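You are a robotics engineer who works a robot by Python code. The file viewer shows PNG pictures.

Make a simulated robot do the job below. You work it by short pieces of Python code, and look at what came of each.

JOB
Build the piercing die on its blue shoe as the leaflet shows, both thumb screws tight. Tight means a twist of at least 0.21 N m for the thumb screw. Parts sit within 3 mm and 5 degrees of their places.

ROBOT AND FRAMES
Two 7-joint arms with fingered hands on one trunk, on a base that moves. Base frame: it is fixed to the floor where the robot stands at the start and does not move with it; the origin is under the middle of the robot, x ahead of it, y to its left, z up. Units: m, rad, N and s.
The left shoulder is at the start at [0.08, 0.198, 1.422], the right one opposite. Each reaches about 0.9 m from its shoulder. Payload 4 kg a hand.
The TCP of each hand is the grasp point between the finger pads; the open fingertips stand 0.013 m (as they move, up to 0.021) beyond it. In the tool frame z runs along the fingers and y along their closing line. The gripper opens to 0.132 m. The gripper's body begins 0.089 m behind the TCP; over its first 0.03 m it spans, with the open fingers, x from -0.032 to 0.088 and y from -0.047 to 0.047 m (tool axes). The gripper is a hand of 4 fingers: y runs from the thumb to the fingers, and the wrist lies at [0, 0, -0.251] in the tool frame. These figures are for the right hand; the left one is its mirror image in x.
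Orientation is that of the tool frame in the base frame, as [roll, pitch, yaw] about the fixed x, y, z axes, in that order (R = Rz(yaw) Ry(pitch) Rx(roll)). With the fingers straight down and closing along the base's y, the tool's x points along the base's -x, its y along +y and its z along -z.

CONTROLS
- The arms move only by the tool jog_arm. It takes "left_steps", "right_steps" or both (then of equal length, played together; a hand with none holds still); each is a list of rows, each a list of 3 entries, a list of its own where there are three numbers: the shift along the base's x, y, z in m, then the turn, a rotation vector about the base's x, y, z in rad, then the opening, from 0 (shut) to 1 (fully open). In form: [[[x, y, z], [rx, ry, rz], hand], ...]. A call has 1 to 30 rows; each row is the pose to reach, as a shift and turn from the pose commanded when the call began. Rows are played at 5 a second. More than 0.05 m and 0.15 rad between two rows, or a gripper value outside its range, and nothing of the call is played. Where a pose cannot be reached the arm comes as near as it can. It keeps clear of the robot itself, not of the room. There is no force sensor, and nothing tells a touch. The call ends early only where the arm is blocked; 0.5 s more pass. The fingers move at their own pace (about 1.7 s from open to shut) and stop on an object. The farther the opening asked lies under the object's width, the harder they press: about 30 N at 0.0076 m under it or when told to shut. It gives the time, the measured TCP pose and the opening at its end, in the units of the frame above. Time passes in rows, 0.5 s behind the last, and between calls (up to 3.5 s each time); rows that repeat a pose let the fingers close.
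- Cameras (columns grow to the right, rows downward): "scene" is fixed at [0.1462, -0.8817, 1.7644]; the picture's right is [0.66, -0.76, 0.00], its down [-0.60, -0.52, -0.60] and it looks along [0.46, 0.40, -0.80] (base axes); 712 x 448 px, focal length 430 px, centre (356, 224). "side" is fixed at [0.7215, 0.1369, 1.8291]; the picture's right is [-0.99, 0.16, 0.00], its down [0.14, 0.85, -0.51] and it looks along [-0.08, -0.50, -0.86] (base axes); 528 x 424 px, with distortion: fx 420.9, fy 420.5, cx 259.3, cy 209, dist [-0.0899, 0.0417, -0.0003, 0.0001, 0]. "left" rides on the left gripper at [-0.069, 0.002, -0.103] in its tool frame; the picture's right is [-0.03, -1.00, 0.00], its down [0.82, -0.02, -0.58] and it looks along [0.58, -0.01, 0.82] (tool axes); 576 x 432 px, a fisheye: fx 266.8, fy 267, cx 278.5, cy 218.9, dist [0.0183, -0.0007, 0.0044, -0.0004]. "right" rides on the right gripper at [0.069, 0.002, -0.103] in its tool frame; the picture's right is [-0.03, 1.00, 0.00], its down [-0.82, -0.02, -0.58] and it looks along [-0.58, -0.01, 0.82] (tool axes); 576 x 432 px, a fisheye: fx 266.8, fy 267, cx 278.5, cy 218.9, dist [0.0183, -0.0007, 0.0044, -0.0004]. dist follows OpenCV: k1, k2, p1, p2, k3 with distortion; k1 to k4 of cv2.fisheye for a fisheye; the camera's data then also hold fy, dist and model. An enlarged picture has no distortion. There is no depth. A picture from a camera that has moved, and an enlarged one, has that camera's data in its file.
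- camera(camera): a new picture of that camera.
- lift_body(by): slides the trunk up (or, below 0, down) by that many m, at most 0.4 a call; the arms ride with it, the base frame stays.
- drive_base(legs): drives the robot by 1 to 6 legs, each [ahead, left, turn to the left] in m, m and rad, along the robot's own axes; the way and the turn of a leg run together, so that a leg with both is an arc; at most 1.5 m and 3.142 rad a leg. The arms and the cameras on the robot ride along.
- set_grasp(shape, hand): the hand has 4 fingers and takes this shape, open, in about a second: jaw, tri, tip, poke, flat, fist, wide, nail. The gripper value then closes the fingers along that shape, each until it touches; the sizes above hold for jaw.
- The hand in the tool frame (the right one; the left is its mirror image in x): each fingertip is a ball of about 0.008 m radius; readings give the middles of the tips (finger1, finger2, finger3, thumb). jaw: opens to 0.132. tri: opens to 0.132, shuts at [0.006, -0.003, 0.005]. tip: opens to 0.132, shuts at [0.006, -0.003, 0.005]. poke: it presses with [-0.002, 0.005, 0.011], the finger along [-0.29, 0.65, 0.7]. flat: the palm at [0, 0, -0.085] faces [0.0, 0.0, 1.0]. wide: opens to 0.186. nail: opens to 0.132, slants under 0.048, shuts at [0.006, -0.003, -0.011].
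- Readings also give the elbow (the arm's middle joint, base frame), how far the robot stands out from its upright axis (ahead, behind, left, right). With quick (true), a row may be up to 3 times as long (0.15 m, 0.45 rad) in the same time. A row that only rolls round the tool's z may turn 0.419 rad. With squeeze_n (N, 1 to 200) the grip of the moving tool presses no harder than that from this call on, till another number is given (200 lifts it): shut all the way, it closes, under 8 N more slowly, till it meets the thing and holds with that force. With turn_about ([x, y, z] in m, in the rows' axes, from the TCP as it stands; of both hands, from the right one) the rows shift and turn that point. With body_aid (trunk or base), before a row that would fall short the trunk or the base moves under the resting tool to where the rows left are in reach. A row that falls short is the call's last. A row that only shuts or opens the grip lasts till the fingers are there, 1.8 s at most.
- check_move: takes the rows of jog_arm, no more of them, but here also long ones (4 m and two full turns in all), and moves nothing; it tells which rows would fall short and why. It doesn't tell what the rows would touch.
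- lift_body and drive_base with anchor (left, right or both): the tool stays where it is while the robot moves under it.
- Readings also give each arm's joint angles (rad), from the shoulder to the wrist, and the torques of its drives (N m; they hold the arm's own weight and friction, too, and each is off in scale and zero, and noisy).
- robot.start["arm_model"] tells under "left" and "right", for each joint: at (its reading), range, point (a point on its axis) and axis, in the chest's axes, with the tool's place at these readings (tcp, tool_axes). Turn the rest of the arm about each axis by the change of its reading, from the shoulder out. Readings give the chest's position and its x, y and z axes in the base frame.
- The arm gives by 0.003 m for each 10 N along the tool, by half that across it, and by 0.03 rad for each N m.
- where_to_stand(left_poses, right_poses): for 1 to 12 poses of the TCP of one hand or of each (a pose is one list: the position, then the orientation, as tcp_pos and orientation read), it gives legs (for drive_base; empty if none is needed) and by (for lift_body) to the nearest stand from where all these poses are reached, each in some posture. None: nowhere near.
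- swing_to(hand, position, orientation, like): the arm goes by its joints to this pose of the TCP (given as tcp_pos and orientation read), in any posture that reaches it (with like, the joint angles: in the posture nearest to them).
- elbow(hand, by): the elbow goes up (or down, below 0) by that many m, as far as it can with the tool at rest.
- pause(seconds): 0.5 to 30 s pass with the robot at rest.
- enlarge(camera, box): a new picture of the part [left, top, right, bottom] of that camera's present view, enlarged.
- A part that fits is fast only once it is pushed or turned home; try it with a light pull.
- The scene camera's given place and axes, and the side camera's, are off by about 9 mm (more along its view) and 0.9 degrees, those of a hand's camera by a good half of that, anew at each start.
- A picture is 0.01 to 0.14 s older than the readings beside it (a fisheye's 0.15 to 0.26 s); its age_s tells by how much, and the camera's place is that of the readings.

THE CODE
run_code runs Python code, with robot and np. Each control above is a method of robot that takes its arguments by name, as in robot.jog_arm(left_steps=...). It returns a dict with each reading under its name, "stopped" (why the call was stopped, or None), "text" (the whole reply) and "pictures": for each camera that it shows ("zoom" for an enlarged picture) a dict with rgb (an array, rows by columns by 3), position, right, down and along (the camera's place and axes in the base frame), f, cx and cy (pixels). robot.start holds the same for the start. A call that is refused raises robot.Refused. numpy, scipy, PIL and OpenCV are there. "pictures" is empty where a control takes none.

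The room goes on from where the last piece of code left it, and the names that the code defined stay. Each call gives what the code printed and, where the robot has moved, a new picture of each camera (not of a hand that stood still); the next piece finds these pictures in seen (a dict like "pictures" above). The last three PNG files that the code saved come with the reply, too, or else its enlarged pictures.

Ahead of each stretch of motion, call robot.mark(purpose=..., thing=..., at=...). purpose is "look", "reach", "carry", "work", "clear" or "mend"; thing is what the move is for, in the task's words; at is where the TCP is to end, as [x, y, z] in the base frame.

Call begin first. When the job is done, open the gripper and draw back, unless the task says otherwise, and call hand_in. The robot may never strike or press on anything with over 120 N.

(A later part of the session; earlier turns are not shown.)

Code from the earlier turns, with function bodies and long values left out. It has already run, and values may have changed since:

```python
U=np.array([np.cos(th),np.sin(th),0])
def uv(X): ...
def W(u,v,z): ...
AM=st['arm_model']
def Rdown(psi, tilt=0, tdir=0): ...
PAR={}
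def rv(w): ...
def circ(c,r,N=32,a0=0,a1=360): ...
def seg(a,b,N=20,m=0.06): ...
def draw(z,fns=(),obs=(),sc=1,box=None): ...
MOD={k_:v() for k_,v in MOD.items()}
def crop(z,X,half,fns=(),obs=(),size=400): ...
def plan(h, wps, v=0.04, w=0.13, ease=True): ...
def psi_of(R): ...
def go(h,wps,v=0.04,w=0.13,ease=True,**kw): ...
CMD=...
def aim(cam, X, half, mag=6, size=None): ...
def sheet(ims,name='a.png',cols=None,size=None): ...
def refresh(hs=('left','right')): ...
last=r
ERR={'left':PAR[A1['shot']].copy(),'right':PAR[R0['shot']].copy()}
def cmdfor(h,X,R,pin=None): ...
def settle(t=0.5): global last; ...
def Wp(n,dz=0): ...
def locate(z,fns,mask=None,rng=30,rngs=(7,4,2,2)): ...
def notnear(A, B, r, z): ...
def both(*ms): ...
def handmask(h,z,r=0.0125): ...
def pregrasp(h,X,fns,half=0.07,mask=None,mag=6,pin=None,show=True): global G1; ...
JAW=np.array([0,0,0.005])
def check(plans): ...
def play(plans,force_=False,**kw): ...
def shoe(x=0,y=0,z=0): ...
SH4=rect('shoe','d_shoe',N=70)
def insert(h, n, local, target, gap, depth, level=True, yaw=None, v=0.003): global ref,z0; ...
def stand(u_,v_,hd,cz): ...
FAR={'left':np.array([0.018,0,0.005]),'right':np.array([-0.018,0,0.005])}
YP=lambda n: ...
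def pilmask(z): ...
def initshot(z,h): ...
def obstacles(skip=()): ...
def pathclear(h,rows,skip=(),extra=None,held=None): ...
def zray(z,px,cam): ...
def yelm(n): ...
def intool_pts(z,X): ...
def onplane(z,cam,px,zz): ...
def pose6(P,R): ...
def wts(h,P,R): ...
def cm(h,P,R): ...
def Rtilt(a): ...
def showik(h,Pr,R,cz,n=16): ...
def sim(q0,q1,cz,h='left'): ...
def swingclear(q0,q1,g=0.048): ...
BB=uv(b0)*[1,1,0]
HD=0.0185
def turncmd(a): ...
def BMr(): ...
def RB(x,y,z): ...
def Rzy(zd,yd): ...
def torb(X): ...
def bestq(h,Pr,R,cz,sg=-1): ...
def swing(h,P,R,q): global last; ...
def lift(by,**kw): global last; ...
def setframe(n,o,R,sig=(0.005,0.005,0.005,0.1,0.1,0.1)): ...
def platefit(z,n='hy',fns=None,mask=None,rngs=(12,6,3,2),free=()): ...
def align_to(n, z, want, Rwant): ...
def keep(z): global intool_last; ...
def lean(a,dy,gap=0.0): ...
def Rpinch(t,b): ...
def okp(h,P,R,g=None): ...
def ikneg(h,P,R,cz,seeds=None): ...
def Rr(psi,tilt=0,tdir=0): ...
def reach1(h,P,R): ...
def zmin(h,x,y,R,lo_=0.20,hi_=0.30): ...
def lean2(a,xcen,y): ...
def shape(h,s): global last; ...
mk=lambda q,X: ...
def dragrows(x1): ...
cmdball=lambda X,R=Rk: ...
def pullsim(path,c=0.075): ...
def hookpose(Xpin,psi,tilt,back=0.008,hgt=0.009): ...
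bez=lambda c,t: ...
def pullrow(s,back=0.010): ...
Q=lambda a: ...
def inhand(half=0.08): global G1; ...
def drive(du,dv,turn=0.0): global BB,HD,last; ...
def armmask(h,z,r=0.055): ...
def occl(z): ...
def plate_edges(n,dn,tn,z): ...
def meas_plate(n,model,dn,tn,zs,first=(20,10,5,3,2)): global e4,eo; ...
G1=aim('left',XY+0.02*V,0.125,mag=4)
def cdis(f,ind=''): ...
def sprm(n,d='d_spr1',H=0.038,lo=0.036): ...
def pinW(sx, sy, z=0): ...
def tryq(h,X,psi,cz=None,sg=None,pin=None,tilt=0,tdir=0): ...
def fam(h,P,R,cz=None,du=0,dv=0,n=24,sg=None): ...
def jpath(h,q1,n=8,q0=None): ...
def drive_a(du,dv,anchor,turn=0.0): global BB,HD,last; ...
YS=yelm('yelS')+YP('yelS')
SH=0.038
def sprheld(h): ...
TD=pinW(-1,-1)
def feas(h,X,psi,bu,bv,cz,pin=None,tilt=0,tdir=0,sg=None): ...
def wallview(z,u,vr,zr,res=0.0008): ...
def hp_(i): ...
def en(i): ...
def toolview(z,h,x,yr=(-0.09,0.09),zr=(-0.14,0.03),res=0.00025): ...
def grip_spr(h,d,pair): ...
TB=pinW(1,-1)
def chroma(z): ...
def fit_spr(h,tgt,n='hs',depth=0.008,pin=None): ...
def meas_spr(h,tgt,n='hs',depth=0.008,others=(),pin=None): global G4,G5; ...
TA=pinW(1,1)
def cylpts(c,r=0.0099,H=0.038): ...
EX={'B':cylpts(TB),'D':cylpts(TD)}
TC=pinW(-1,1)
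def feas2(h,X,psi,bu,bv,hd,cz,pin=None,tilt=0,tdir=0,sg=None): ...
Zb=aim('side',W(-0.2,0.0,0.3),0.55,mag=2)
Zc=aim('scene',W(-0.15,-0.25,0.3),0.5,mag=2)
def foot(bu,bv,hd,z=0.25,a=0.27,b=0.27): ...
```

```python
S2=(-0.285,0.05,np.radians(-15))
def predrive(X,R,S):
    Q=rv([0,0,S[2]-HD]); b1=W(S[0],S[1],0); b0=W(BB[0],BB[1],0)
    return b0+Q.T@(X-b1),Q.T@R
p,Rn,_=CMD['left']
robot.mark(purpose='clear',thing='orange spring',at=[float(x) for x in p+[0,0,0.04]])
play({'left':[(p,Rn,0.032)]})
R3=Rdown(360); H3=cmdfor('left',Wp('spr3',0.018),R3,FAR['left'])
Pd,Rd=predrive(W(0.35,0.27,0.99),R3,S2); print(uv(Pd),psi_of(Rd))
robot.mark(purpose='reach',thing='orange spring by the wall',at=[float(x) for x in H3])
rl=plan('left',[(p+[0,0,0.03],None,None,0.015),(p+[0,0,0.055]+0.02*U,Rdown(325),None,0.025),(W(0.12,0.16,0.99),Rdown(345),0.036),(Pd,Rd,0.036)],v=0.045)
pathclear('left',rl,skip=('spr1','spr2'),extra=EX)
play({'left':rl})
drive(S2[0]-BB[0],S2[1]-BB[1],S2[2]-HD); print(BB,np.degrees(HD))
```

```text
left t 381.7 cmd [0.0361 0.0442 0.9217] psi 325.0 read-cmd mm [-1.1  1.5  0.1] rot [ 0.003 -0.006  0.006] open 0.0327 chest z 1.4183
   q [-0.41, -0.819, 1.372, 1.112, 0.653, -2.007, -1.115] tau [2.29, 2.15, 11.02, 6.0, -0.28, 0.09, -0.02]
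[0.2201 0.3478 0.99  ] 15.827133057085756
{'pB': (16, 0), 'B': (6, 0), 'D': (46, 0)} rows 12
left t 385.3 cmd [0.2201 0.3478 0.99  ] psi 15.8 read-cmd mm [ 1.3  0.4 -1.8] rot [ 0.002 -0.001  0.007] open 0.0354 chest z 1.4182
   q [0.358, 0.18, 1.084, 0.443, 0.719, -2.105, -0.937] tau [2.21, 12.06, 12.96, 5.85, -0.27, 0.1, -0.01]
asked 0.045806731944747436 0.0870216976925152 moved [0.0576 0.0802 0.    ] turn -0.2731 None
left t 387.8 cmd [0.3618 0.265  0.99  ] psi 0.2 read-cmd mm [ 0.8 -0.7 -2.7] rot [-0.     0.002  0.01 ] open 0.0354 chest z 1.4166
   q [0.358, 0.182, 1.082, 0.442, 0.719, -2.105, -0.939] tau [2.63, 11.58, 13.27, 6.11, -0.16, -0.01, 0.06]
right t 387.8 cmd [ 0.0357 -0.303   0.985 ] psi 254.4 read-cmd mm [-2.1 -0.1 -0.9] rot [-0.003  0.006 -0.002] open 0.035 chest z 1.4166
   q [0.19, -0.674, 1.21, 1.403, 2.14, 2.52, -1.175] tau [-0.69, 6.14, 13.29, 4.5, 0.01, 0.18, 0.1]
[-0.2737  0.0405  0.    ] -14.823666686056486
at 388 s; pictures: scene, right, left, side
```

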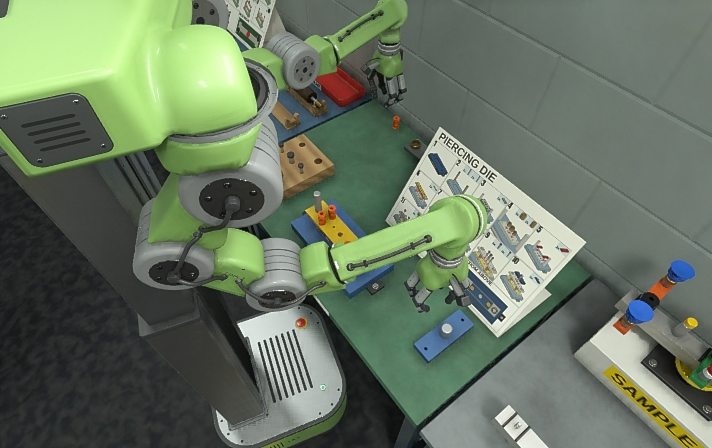

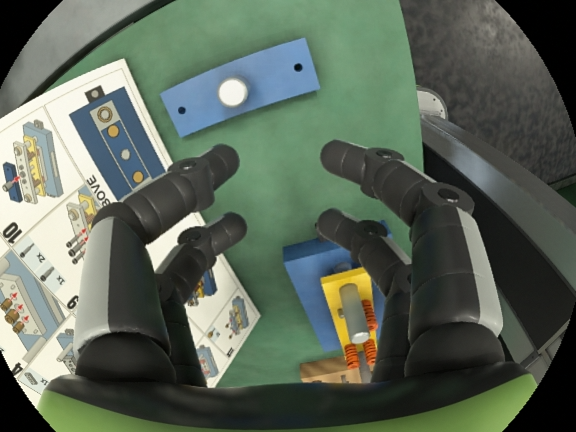

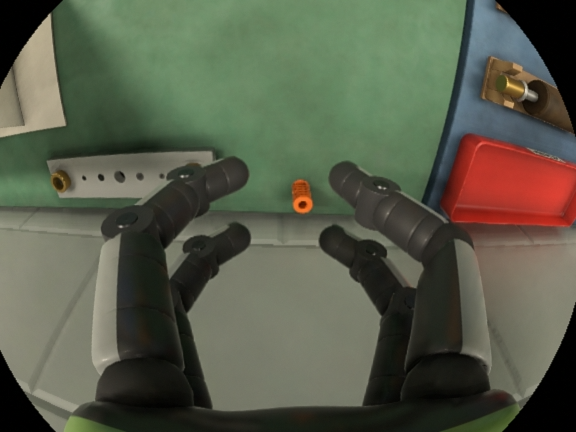

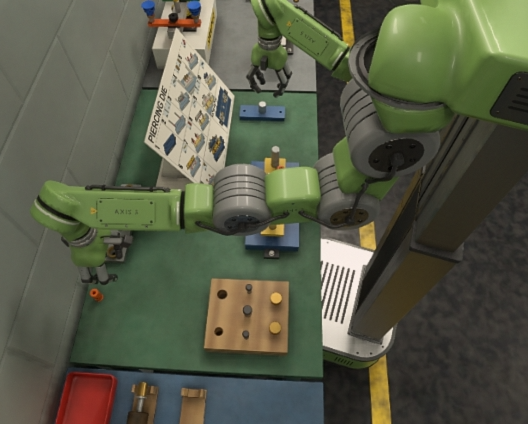

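```python
lift(-0.075)
settle(); refresh()
GG=aim('left',W(0.42,0.16,0.84),0.17,mag=4)
e=locate(GG,MOD['gry']+MOD['spr3'],handmask('left',GG),rng=60,rngs=(10,5,3,2)); ERR['left']=PAR[GG['shot']].copy()
print(PAR['gry'],PAR['d_gry'])
sheet([draw(GG,MOD['gry']+MOD['spr3'],e)],'a.png',1,1300)
```

```text
[] None
left t 389.2 cmd [0.3618 0.265  0.915 ] psi 0.2 read-cmd mm [-0.3 -1.8 -0.6] rot [ 0.001 -0.002  0.011] open 0.0354 chest z 1.345
   q [0.356, 0.182, 1.073, 0.45, 0.719, -2.105, -0.937] tau [2.42, 11.88, 12.98, 6.09, -0.33, 0.16, -0.06]
right t 389.2 cmd [ 0.0357 -0.303   0.91  ] psi 254.4 read-cmd mm [-2.4 -2.8  0.9] rot [-0.002  0.003 -0.002] open 0.035 chest z 1.345
   q [0.192, -0.668, 1.199, 1.408, 2.14, 2.519, -1.175] tau [-1.17, 7.12, 12.88, 4.59, 0.12, 0.09, 0.22]
locate ('left', 389.2) [ 5.2  0.1 14.6 -3.4 -1.6  2.7] sd [0.9 1.9 0.8 0.2 0.1 0.2] n 195 med 0.36 coarse [4 0]
[ 0.4188  0.0684  0.8345 -1.5631] [0.2406 0.0583 0.0291 0.008  0.005  0.0582 0.0035]
at 390 s; pictures: scene, right, left, side, a.png
```

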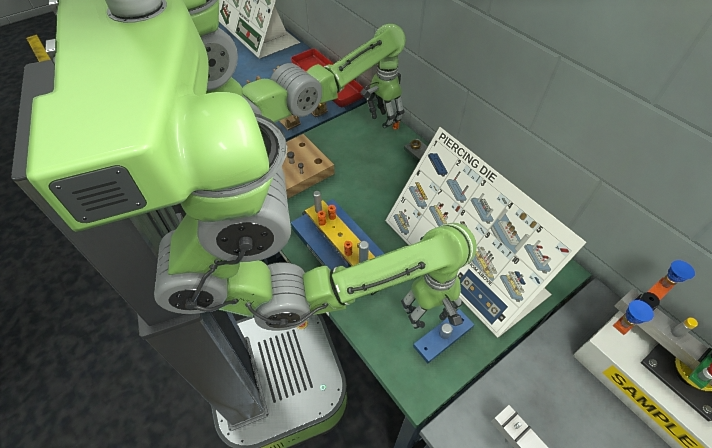

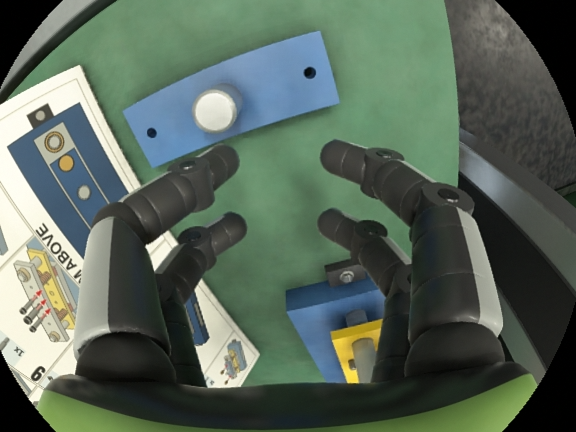

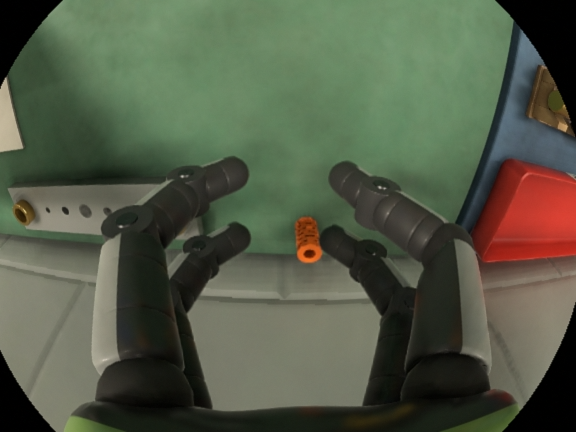

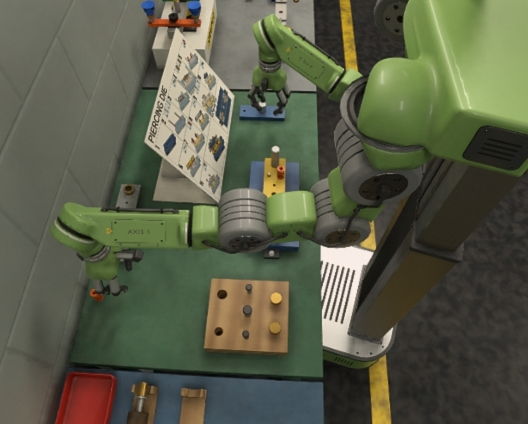

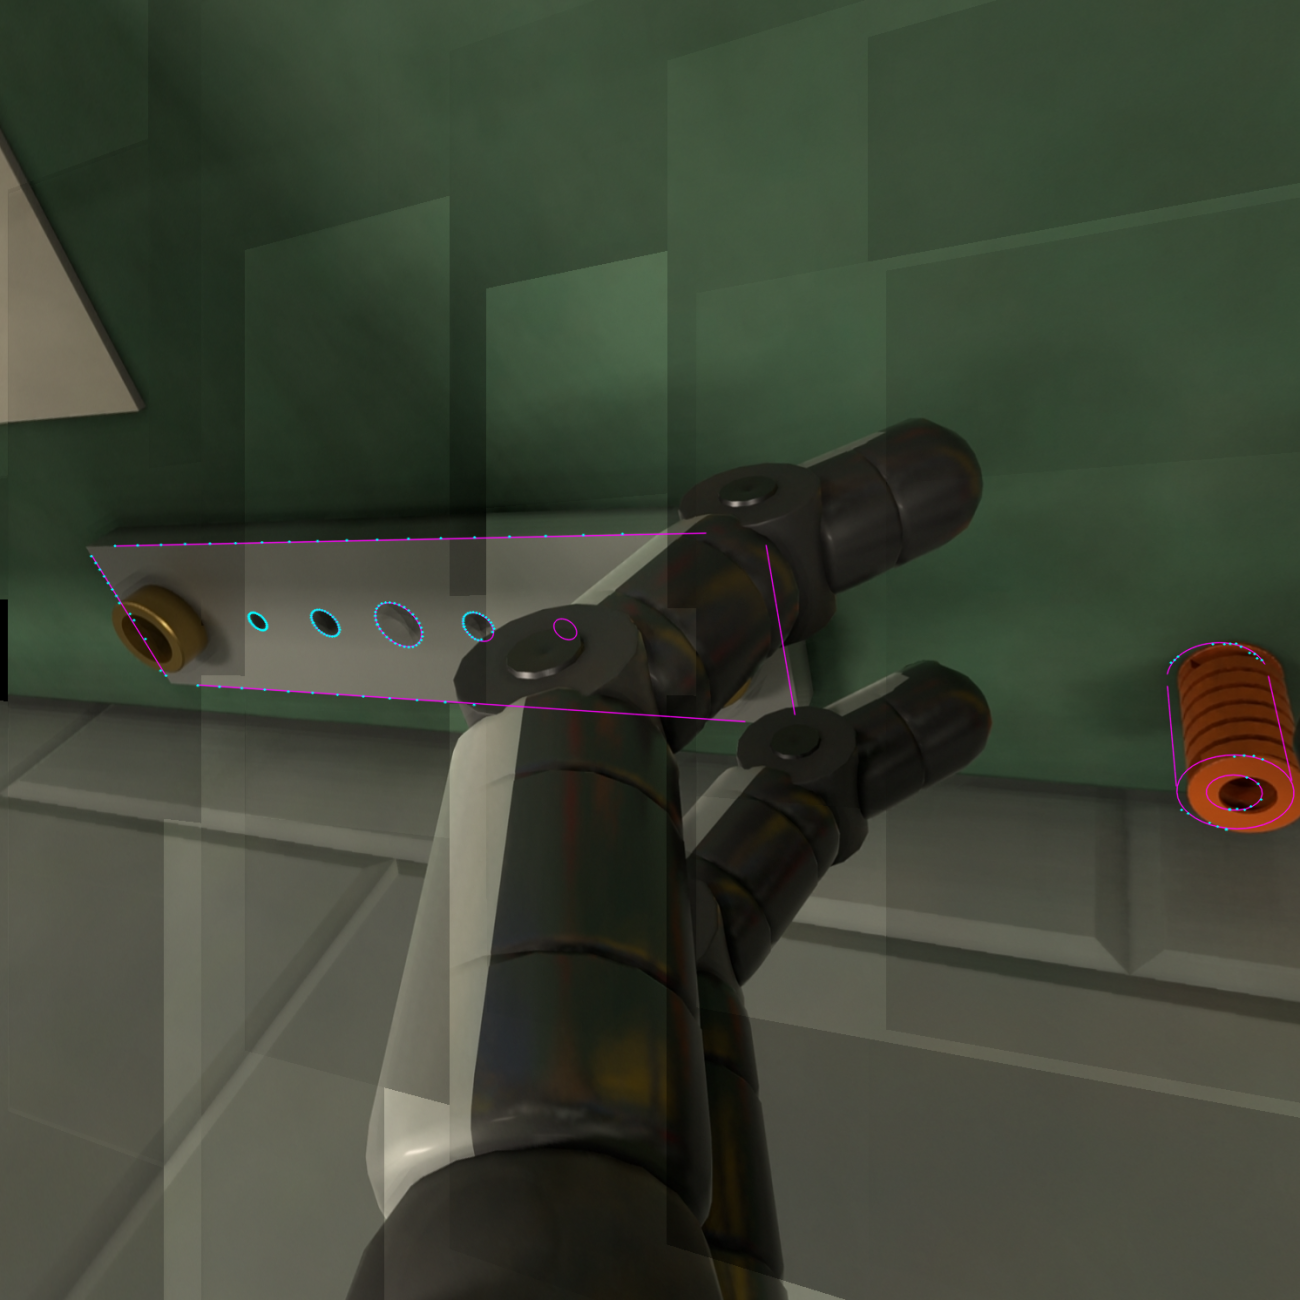

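```python
o,Rb=stand(BB[0],BB[1],np.degrees(HD),0); T=np.array(last['left_tcp_pos']); print(last['stands out'],(T-o)@Rb)
A=aim('side',CMD['left'][0]+[0,0,0.2],0.16,mag=4)
wr=CMD['left'][0]+ERR['left'][3:]+[0,0,0.251]
sheet([draw(A,[wr+circ([0,0,0],0.05,40),wr+circ([0,0,0.04],0.05,40),seg(wr,wr-[0,0,0.251],10,0)])],'a.png',1,700)
```

```text
[0.613, 0.275, 0.444, 0.351] [0.5571 0.3776 0.9141]
at 390 s; pictures: a.png
```

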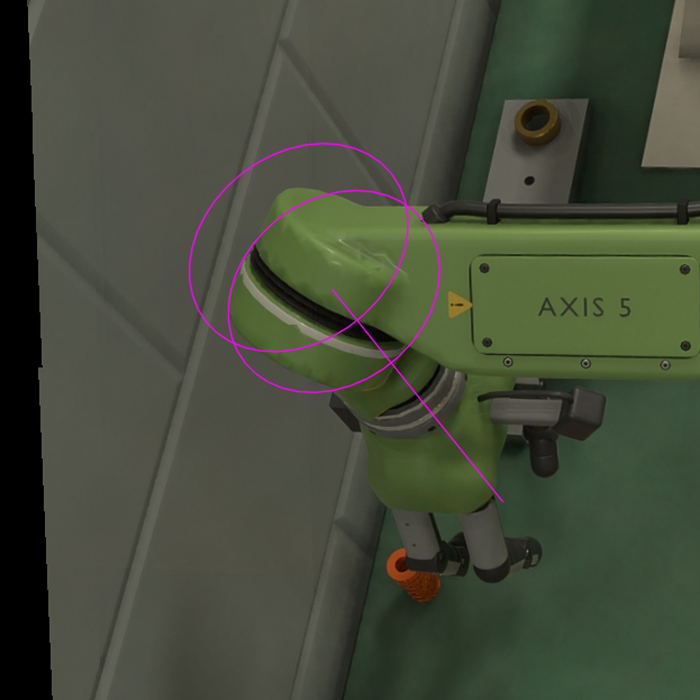

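```python
R3=Rdown(360,7,0); FL=FAR['left']
H3=cmdfor('left',Wp('spr3',0.016),R3,FL)
rl=plan('left',[(H3+[0,0,0.015]-0.01*U,R3,0.036),(H3,R3,0.036,0.012)],v=0.025)
pathclear('left',rl,skip=('spr1','spr2'))
robot.mark(purpose='reach',thing='orange spring by the wall',at=[float(x) for x in H3])
play({'left':rl})
e,dL=pregrasp('left',Wp('spr3',-0.008),MOD['spr3'],half=0.045,pin=FL)
```

```text
{'spr3': (15, 4), 'wall': (32, 4)} rows 5
left t 391.6 cmd [0.4198 0.2874 0.8753] psi 360.0 read-cmd mm [-0.7  0.7 -0.8] rot [ 0.    -0.002  0.013] open 0.0354 chest z 1.345
   q [0.398, 0.387, 0.763, 0.45, 0.569, -1.778, -1.145] tau [2.67, 13.38, 13.21, 6.24, -0.15, 0.12, 0.01]
locate ('left', 391.6) [ 2.5  3.5 14.6 -1.2 -0.8  0.1] sd [1.3 1.9 3.  0.2 0.1 0.2] n 110 med 0.49 coarse [-10   0]
target - pinch (tool) mm [-4.5  1.3 21. ]
at 392 s; pictures: scene, left, side, a.png
```

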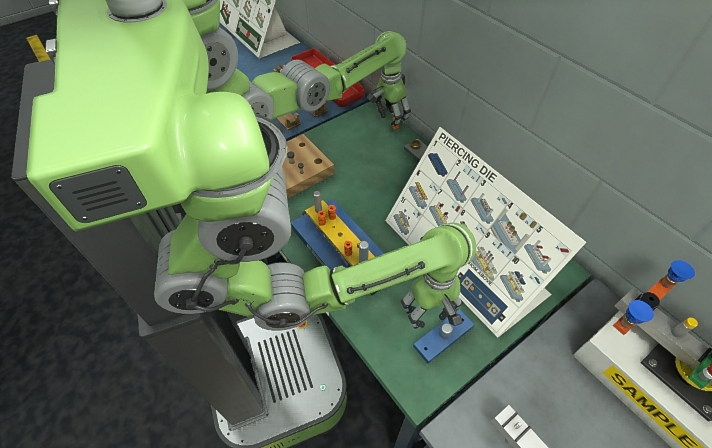

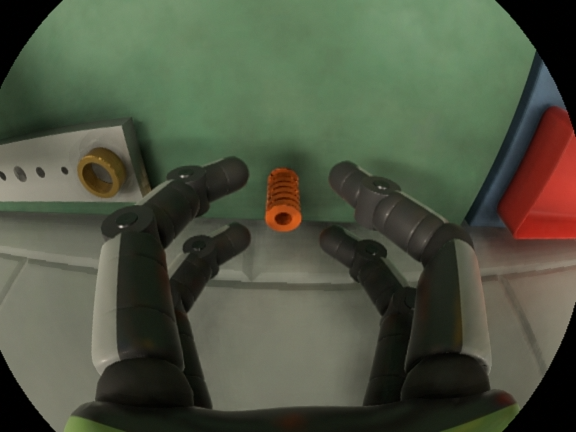

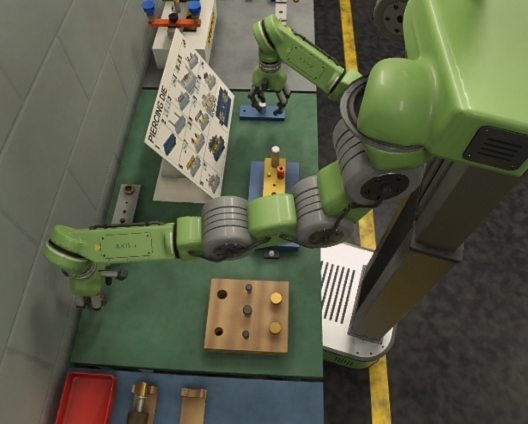

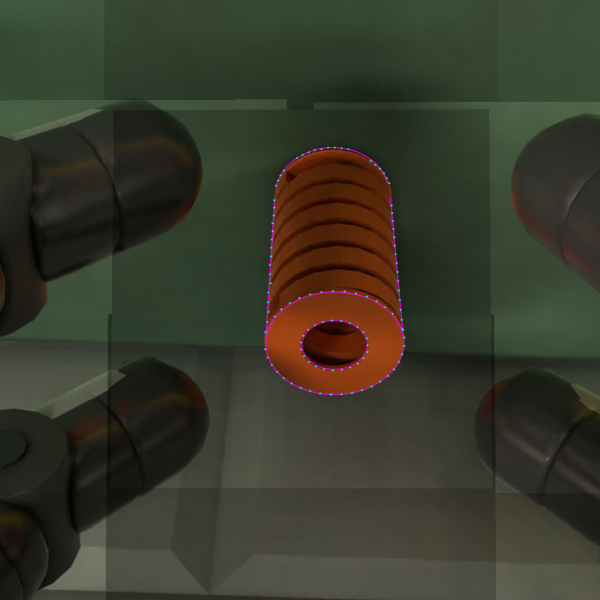

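```python
GB=aim('left',W(0.419,0.14,0.838),0.07); ZB=aim('side',W(0.419,0.068,0.838),0.14)
PG=cmdfor('left',Wp('spr3',-0.008),R3,FL)
robot.mark(purpose='reach',thing='orange spring by the wall',at=[float(x) for x in PG])
go('left',[(PG,R3,0.036)],v=0.009)
e,dL=pregrasp('left',Wp('spr3',-0.008),MOD['spr3'],half=0.04,pin=FL,show=False)
sheet([draw(G1,MOD['spr3'],e),draw(GB,MOD['gry'])],'a.png',2,700)
```

```text
left t 393.2 cmd [0.4178 0.2861 0.8538] psi 360.0 read-cmd mm [-1.3 -1.5 -1.3] rot [0.001 0.    0.013] open 0.0354 chest z 1.345
   q [0.394, 0.394, 0.709, 0.449, 0.539, -1.716, -1.173] tau [2.54, 13.13, 13.22, 6.33, -0.27, 0.2, -0.02]
locate ('left', 393.2) [ 0.2  6.4 14.6 -1.8 -1.1 -0.3] sd [1.2 2.  3.  0.1 0.1 0.1] n 116 med 0.61 coarse [6 8]
target - pinch (tool) mm [ 0.6 -0.5 -0.4]
at 394 s; pictures: scene, left, side, t.png, a.png
```

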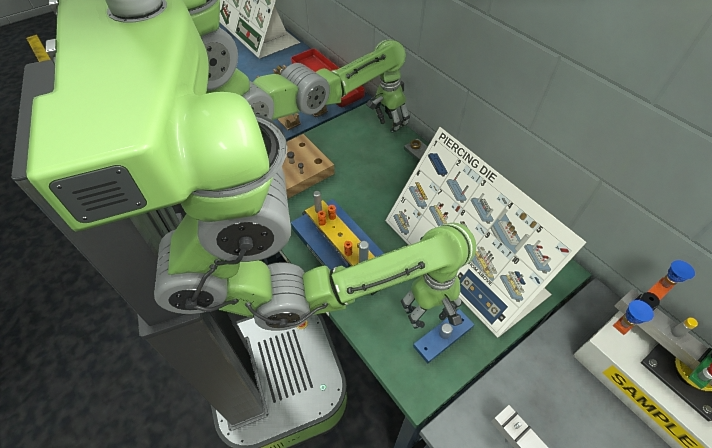

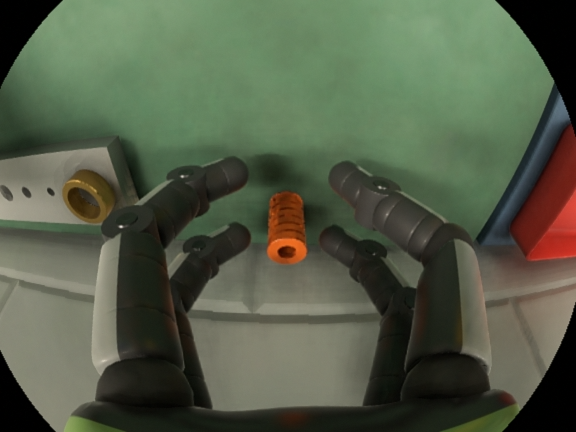

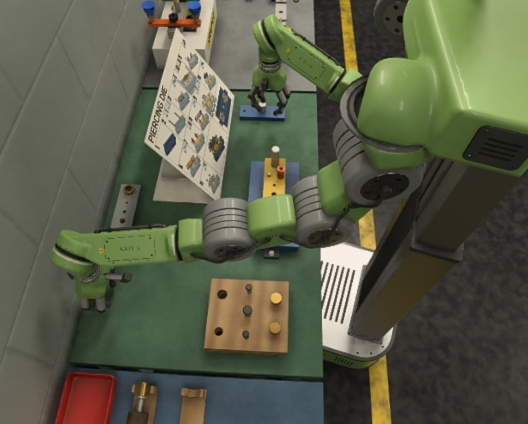

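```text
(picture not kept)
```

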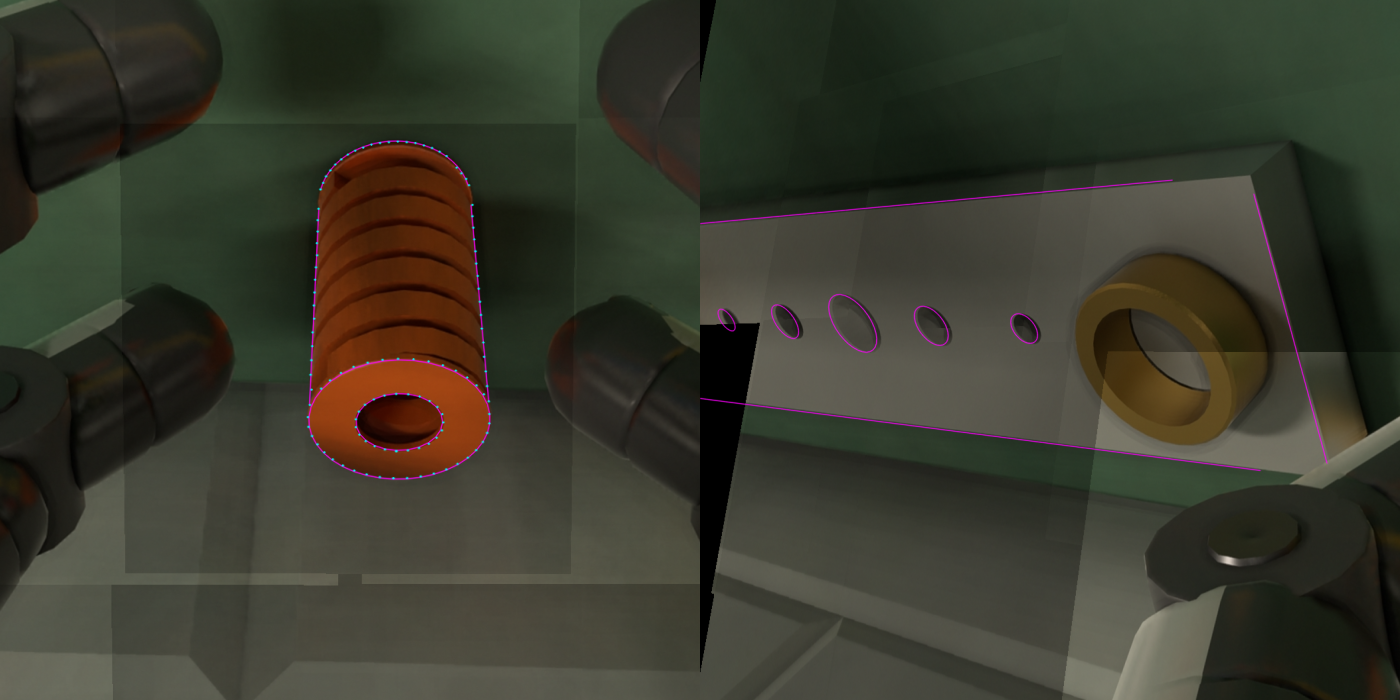

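```python
P=CMD['left'][0]+dL*[1,1,0]
play({'left':[(P,R3,0.030),(P,R3,0.011),(P,R3,0.011)]},squeeze_n=15)
f=np.array(last['left_fingertips']); print(f)
w=np.ptp(f[f[:,0]>0,1])
if not 0.029<w<0.039: raise RuntimeError('check grip')
RC=Rdown(218,7,218); HC=cmdfor('left',TC+[0,0,0.012+0.006+SH-0.008],RC,FL)
robot.mark(purpose='carry',thing='orange spring',at=[float(x) for x in HC])
go('left',[(P+[0,0,0.012],None,None,0.012),(P+[0,0,0.03]-0.04*U,None,None)],v=0.025)
lift(0.075)
EX['A']=cylpts(TA)
rl=plan('left',[(W(0.25,0.20,0.975),Rdown(320,7,320),None),(W(0.12,0.075,0.985),Rdown(262,7,262),None),(W(0.06,-0.02,0.98),Rdown(225,7,225),None),(HC+[0,0,0.02],RC,None,0.02),(HC,RC,None,0.012)],v=0.04,w=0.14)
hs=np.array([[0.018,0,z,0.0099] for z in(0.005,0.015,0.025)])
pathclear('left',rl,held=hs,skip=('spr1','spr2','spr3'),extra=EX); print(check({'left':rl}))
pathclear('left',rl+[(HC-[0,0,0.02],RC,0.02),(HC-[0,0,0.02],RC,0.032)],skip=('spr1','spr2','spr3'),extra=EX)
```

```text
left t 396.2 cmd [0.4183 0.2866 0.8538] psi 360.0 read-cmd mm [-1.9 -2.  -1.2] rot [0.001 0.    0.013] open 0.0136 chest z 1.345
   q [0.394, 0.393, 0.71, 0.45, 0.539, -1.716, -1.173] tau [2.44, 13.86, 13.32, 6.04, -0.21, 0.2, 0.01]
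[[-0.0185  0.0044  0.0017]
 [ 0.0178  0.016   0.0037]
 [ 0.0183 -0.0136  0.0038]
 [-0.0173 -0.0079  0.002 ]]
left t 397.5 cmd [0.3783 0.2866 0.8838] psi 360.0 read-cmd mm [-1.5 -1.3 -0.3] rot [ 0.    -0.002  0.013] open 0.0135 chest z 1.345
   q [0.408, 0.133, 0.979, 0.571, 0.623, -1.892, -1.101] tau [1.96, 12.03, 13.55, 5.8, -0.14, 0.11, 0.02]
[] None
left t 399.0 cmd [0.3783 0.2866 0.9588] psi 360.0 read-cmd mm [-1.  -2.2 -0.3] rot [0.001 0.    0.013] open 0.0149 chest z 1.4166
   q [0.407, 0.131, 0.995, 0.559, 0.625, -1.895, -1.098] tau [2.62, 11.2, 13.62, 6.48, -0.15, 0.08, 0.03]
right t 399.0 cmd [ 0.0357 -0.303   0.985 ] psi 254.4 read-cmd mm [-3.  -1.5 -0.4] rot [-0.002  0.003 -0.002] open 0.035 chest z 1.4166
   q [0.192, -0.682, 1.223, 1.395, 2.142, 2.517, -1.173] tau [-1.55, 6.04, 13.22, 4.5, 0.01, 0.26, 0.1]
{'pA': (16, 21), 'D': (9, 21), 'A': (47, 21)} rows 22
(True, 'every row is in reach')
{'pA': (16, 21), 'B': (39, 23), 'D': (7, 22), 'A': (32, 23)} rows 24
at 399 s; pictures: scene, right, left, side
```

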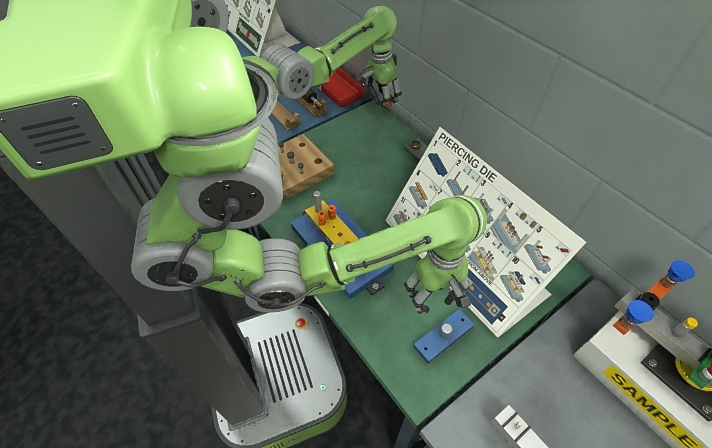

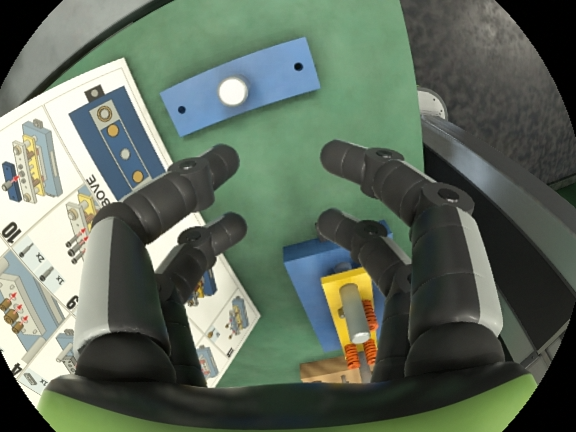

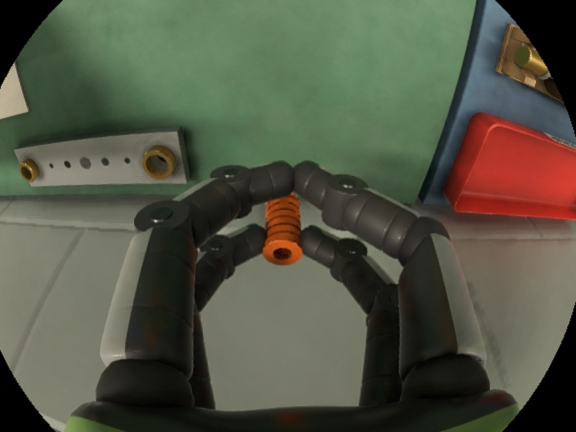

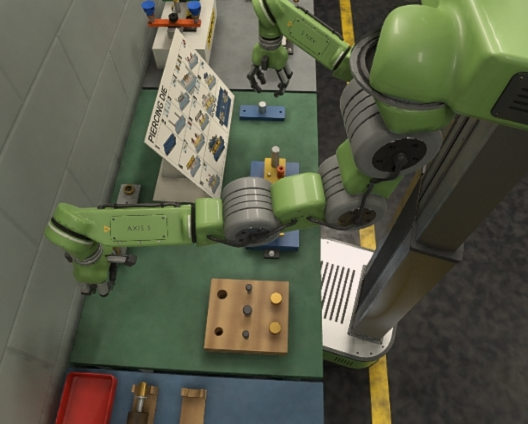

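```python
refresh(['left']); GG2=aim('left',W(0.419,0.068,0.838),0.14); initshot(GG2,'left'); mGG2=handmask('left',GG2)
play({'left':rl})
meas_spr('left',TC,others=[TD,TB,TA],pin=FL)
```

```text
left t 404.5 cmd [ 0.0373 -0.05    0.937 ] psi 218.0 read-cmd mm [-1.9 -0.4 -0.2] rot [-0.002  0.005  0.011] open 0.0107 chest z 1.4134
   q [-0.607, -0.663, 1.192, 1.264, 0.937, -2.248, -2.337] tau [2.59, 3.53, 10.96, 6.23, -0.1, 0.21, -0.02]
locate ('left', 404.5) [ 1.4  7.6 12.7 -3.2 -1.2 -0.8] sd [1.  1.  0.7 0.1 0.1 0.2] n 174 med 0.34 coarse [ 0 -7]
held top in tool [[20.7  0.5 -1.7]] tilt [ 0.0352 -0.036 ] sd [0.12 0.12 0.15 0.1  1.78 2.14] [('left1', 0.7)]
bottom - pin base mm [-1.75  0.23 16.63]
at 405 s; pictures: scene, left, side, a.png
```

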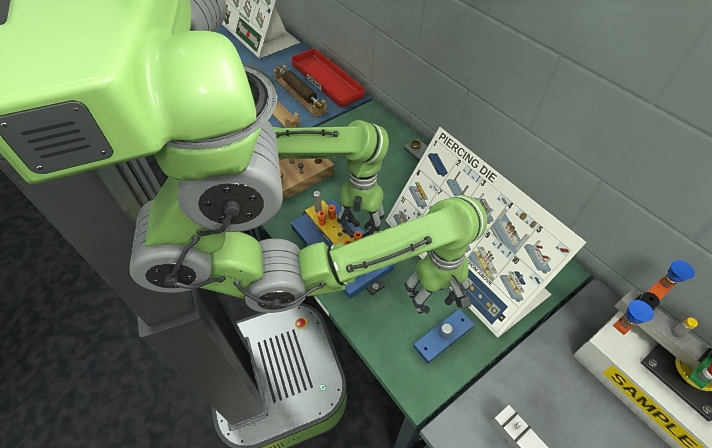

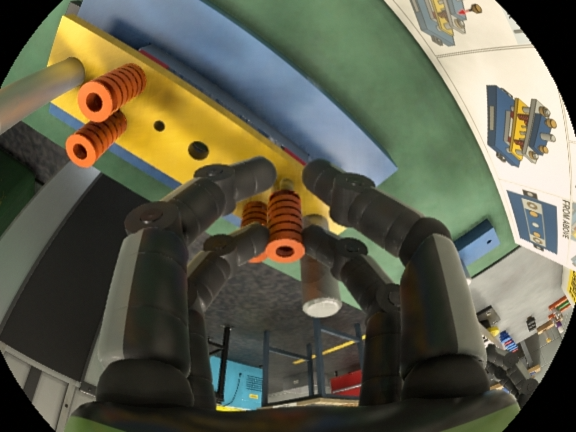

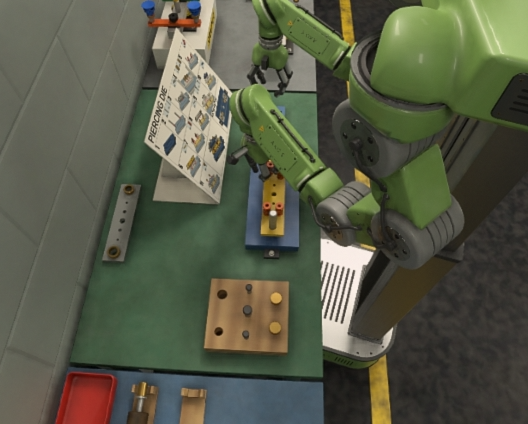

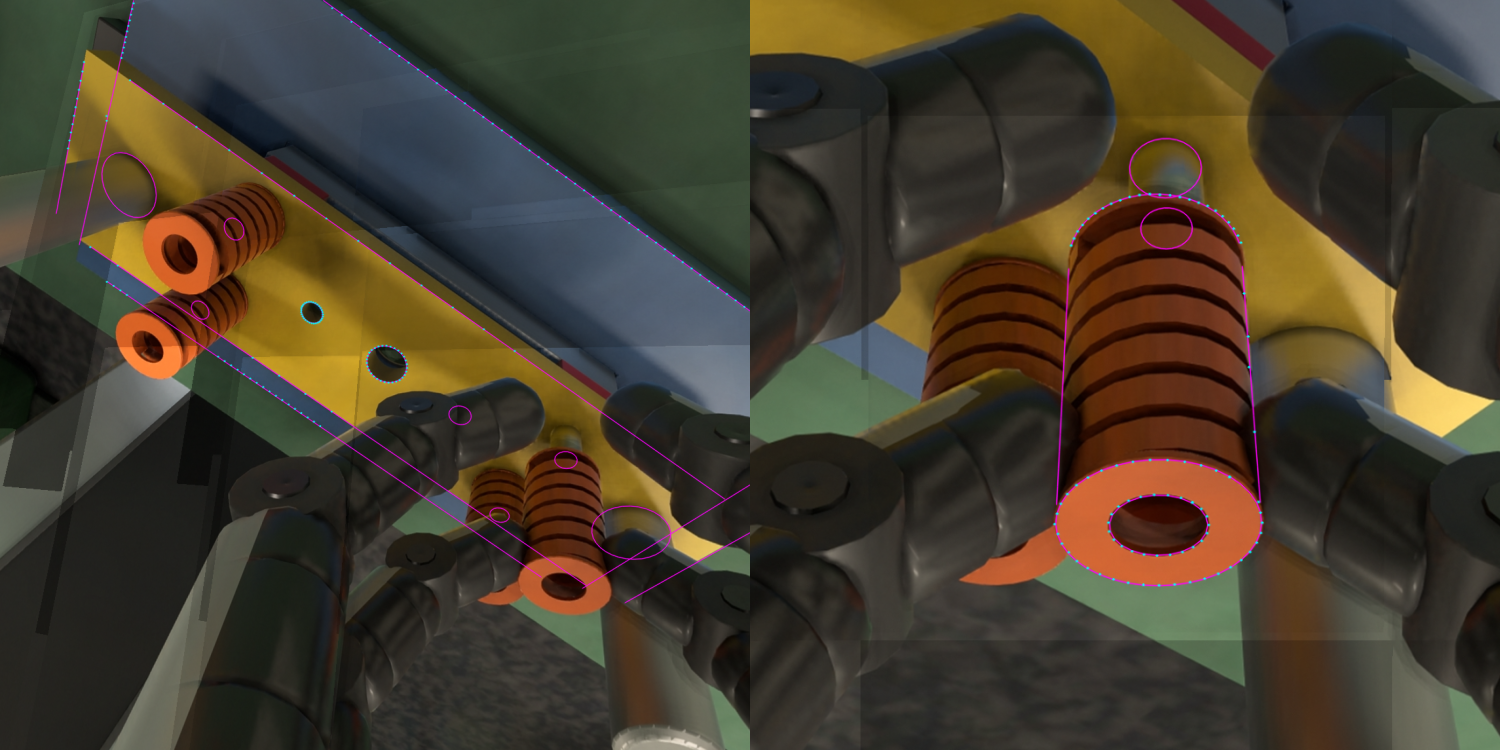

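```python
refresh(['right'])
Zr=aim('right',shoe(0,0,0.03),0.13); initshot(Zr,'right')
mr=both(handmask('right',Zr),handmask('left',Zr),pilmask(Zr),*[notnear(o+[0,0,0.005],o+[0,0,0.034],0.0135,Zr) for o in(TA,TB,TD,TC+[0,0,0.017])])
e=locate(Zr,YS+SH4,mr,rng=50,rngs=(10,6,3,2)); ERR['right']=PAR[Zr['shot']].copy()
Zs=aim('scene',TC+[0,0,0.03],0.05); Zd=aim('side',TC+[0,0,0.03],0.05)
sheet([crop(Zr,TC+[0,0,0.03],0.05,sprm('hs')+YS,e,600),draw(Zs,sprm('hs')+sprm('sD')),draw(Zd,sprm('hs')+sprm('sD'))],'a.png',3,600)
```

```text
locate ('right', 399.0) [ 0.5 -0.4 -4.4 -5.  -0.2 -2. ] sd [2.7 1.4 1.2 0.3 0.6 0.5] n 93 med 0.36 coarse [-11  18]
at 405 s; pictures: a.png
```

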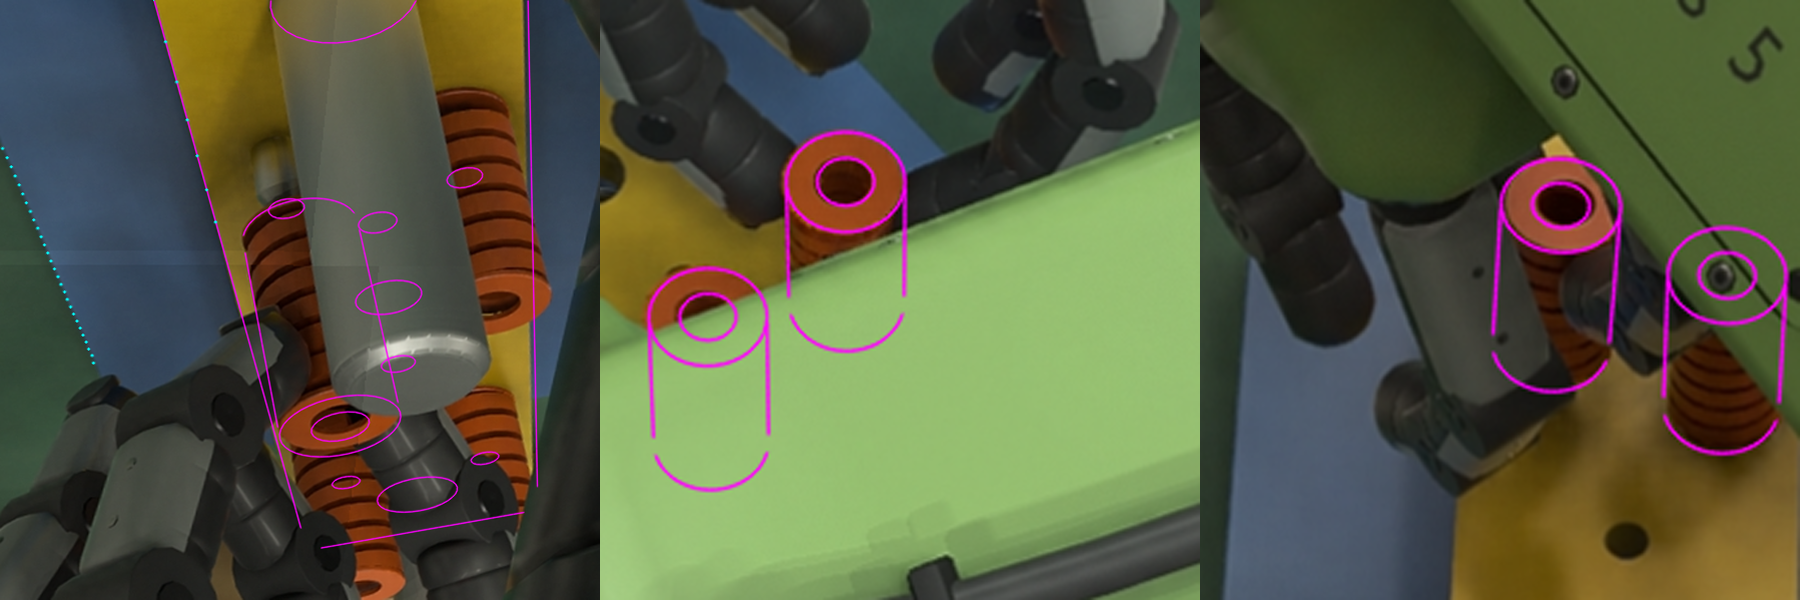

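```python
robot.mark(purpose='carry',thing='orange spring',at=[float(x) for x in CMD['left'][0]-[0,0,0.0166]])
insert('left','hs',(0,0,-SH),TC+0.0003*U,0.015,0.0005)
meas_spr('left',TC,others=[TD,TB,TA],pin=FL)
```

```text
left t 407.2 cmd [ 0.0405 -0.0491  0.9189] psi 218.0 read-cmd mm [-0.7 -0.4  0.3] rot [0.003 0.002 0.008] open 0.0107 chest z 1.4134
   q [-0.557, -0.632, 1.134, 1.246, 0.948, -2.192, -2.419] tau [2.23, 2.92, 11.17, 6.31, -0.06, 0.22, 0.01]
fk moved [  2.8   2.8 -18.2] cmd dz -18.1 F [ 1.2 -0.8 -1.7]
locate ('left', 407.2) [ 5.5  8.1 12.1 -2.3 -0.5  0.4] sd [0.9 0.8 0.7 0.1 0.1 0.1] n 138 med 0.25 coarse [3 2]
held top in tool [[20.1  0.2 -2.5]] tilt [0.0059 0.0111] sd [0.12 0.11 0.13 0.1  1.7  1.83] [('left1', 0.6), ('left0', 1.3), ('left1', 0.8)]
bottom - pin base mm [1.34 1.32 1.27]
at 408 s; pictures: scene, left, side, a.png
```

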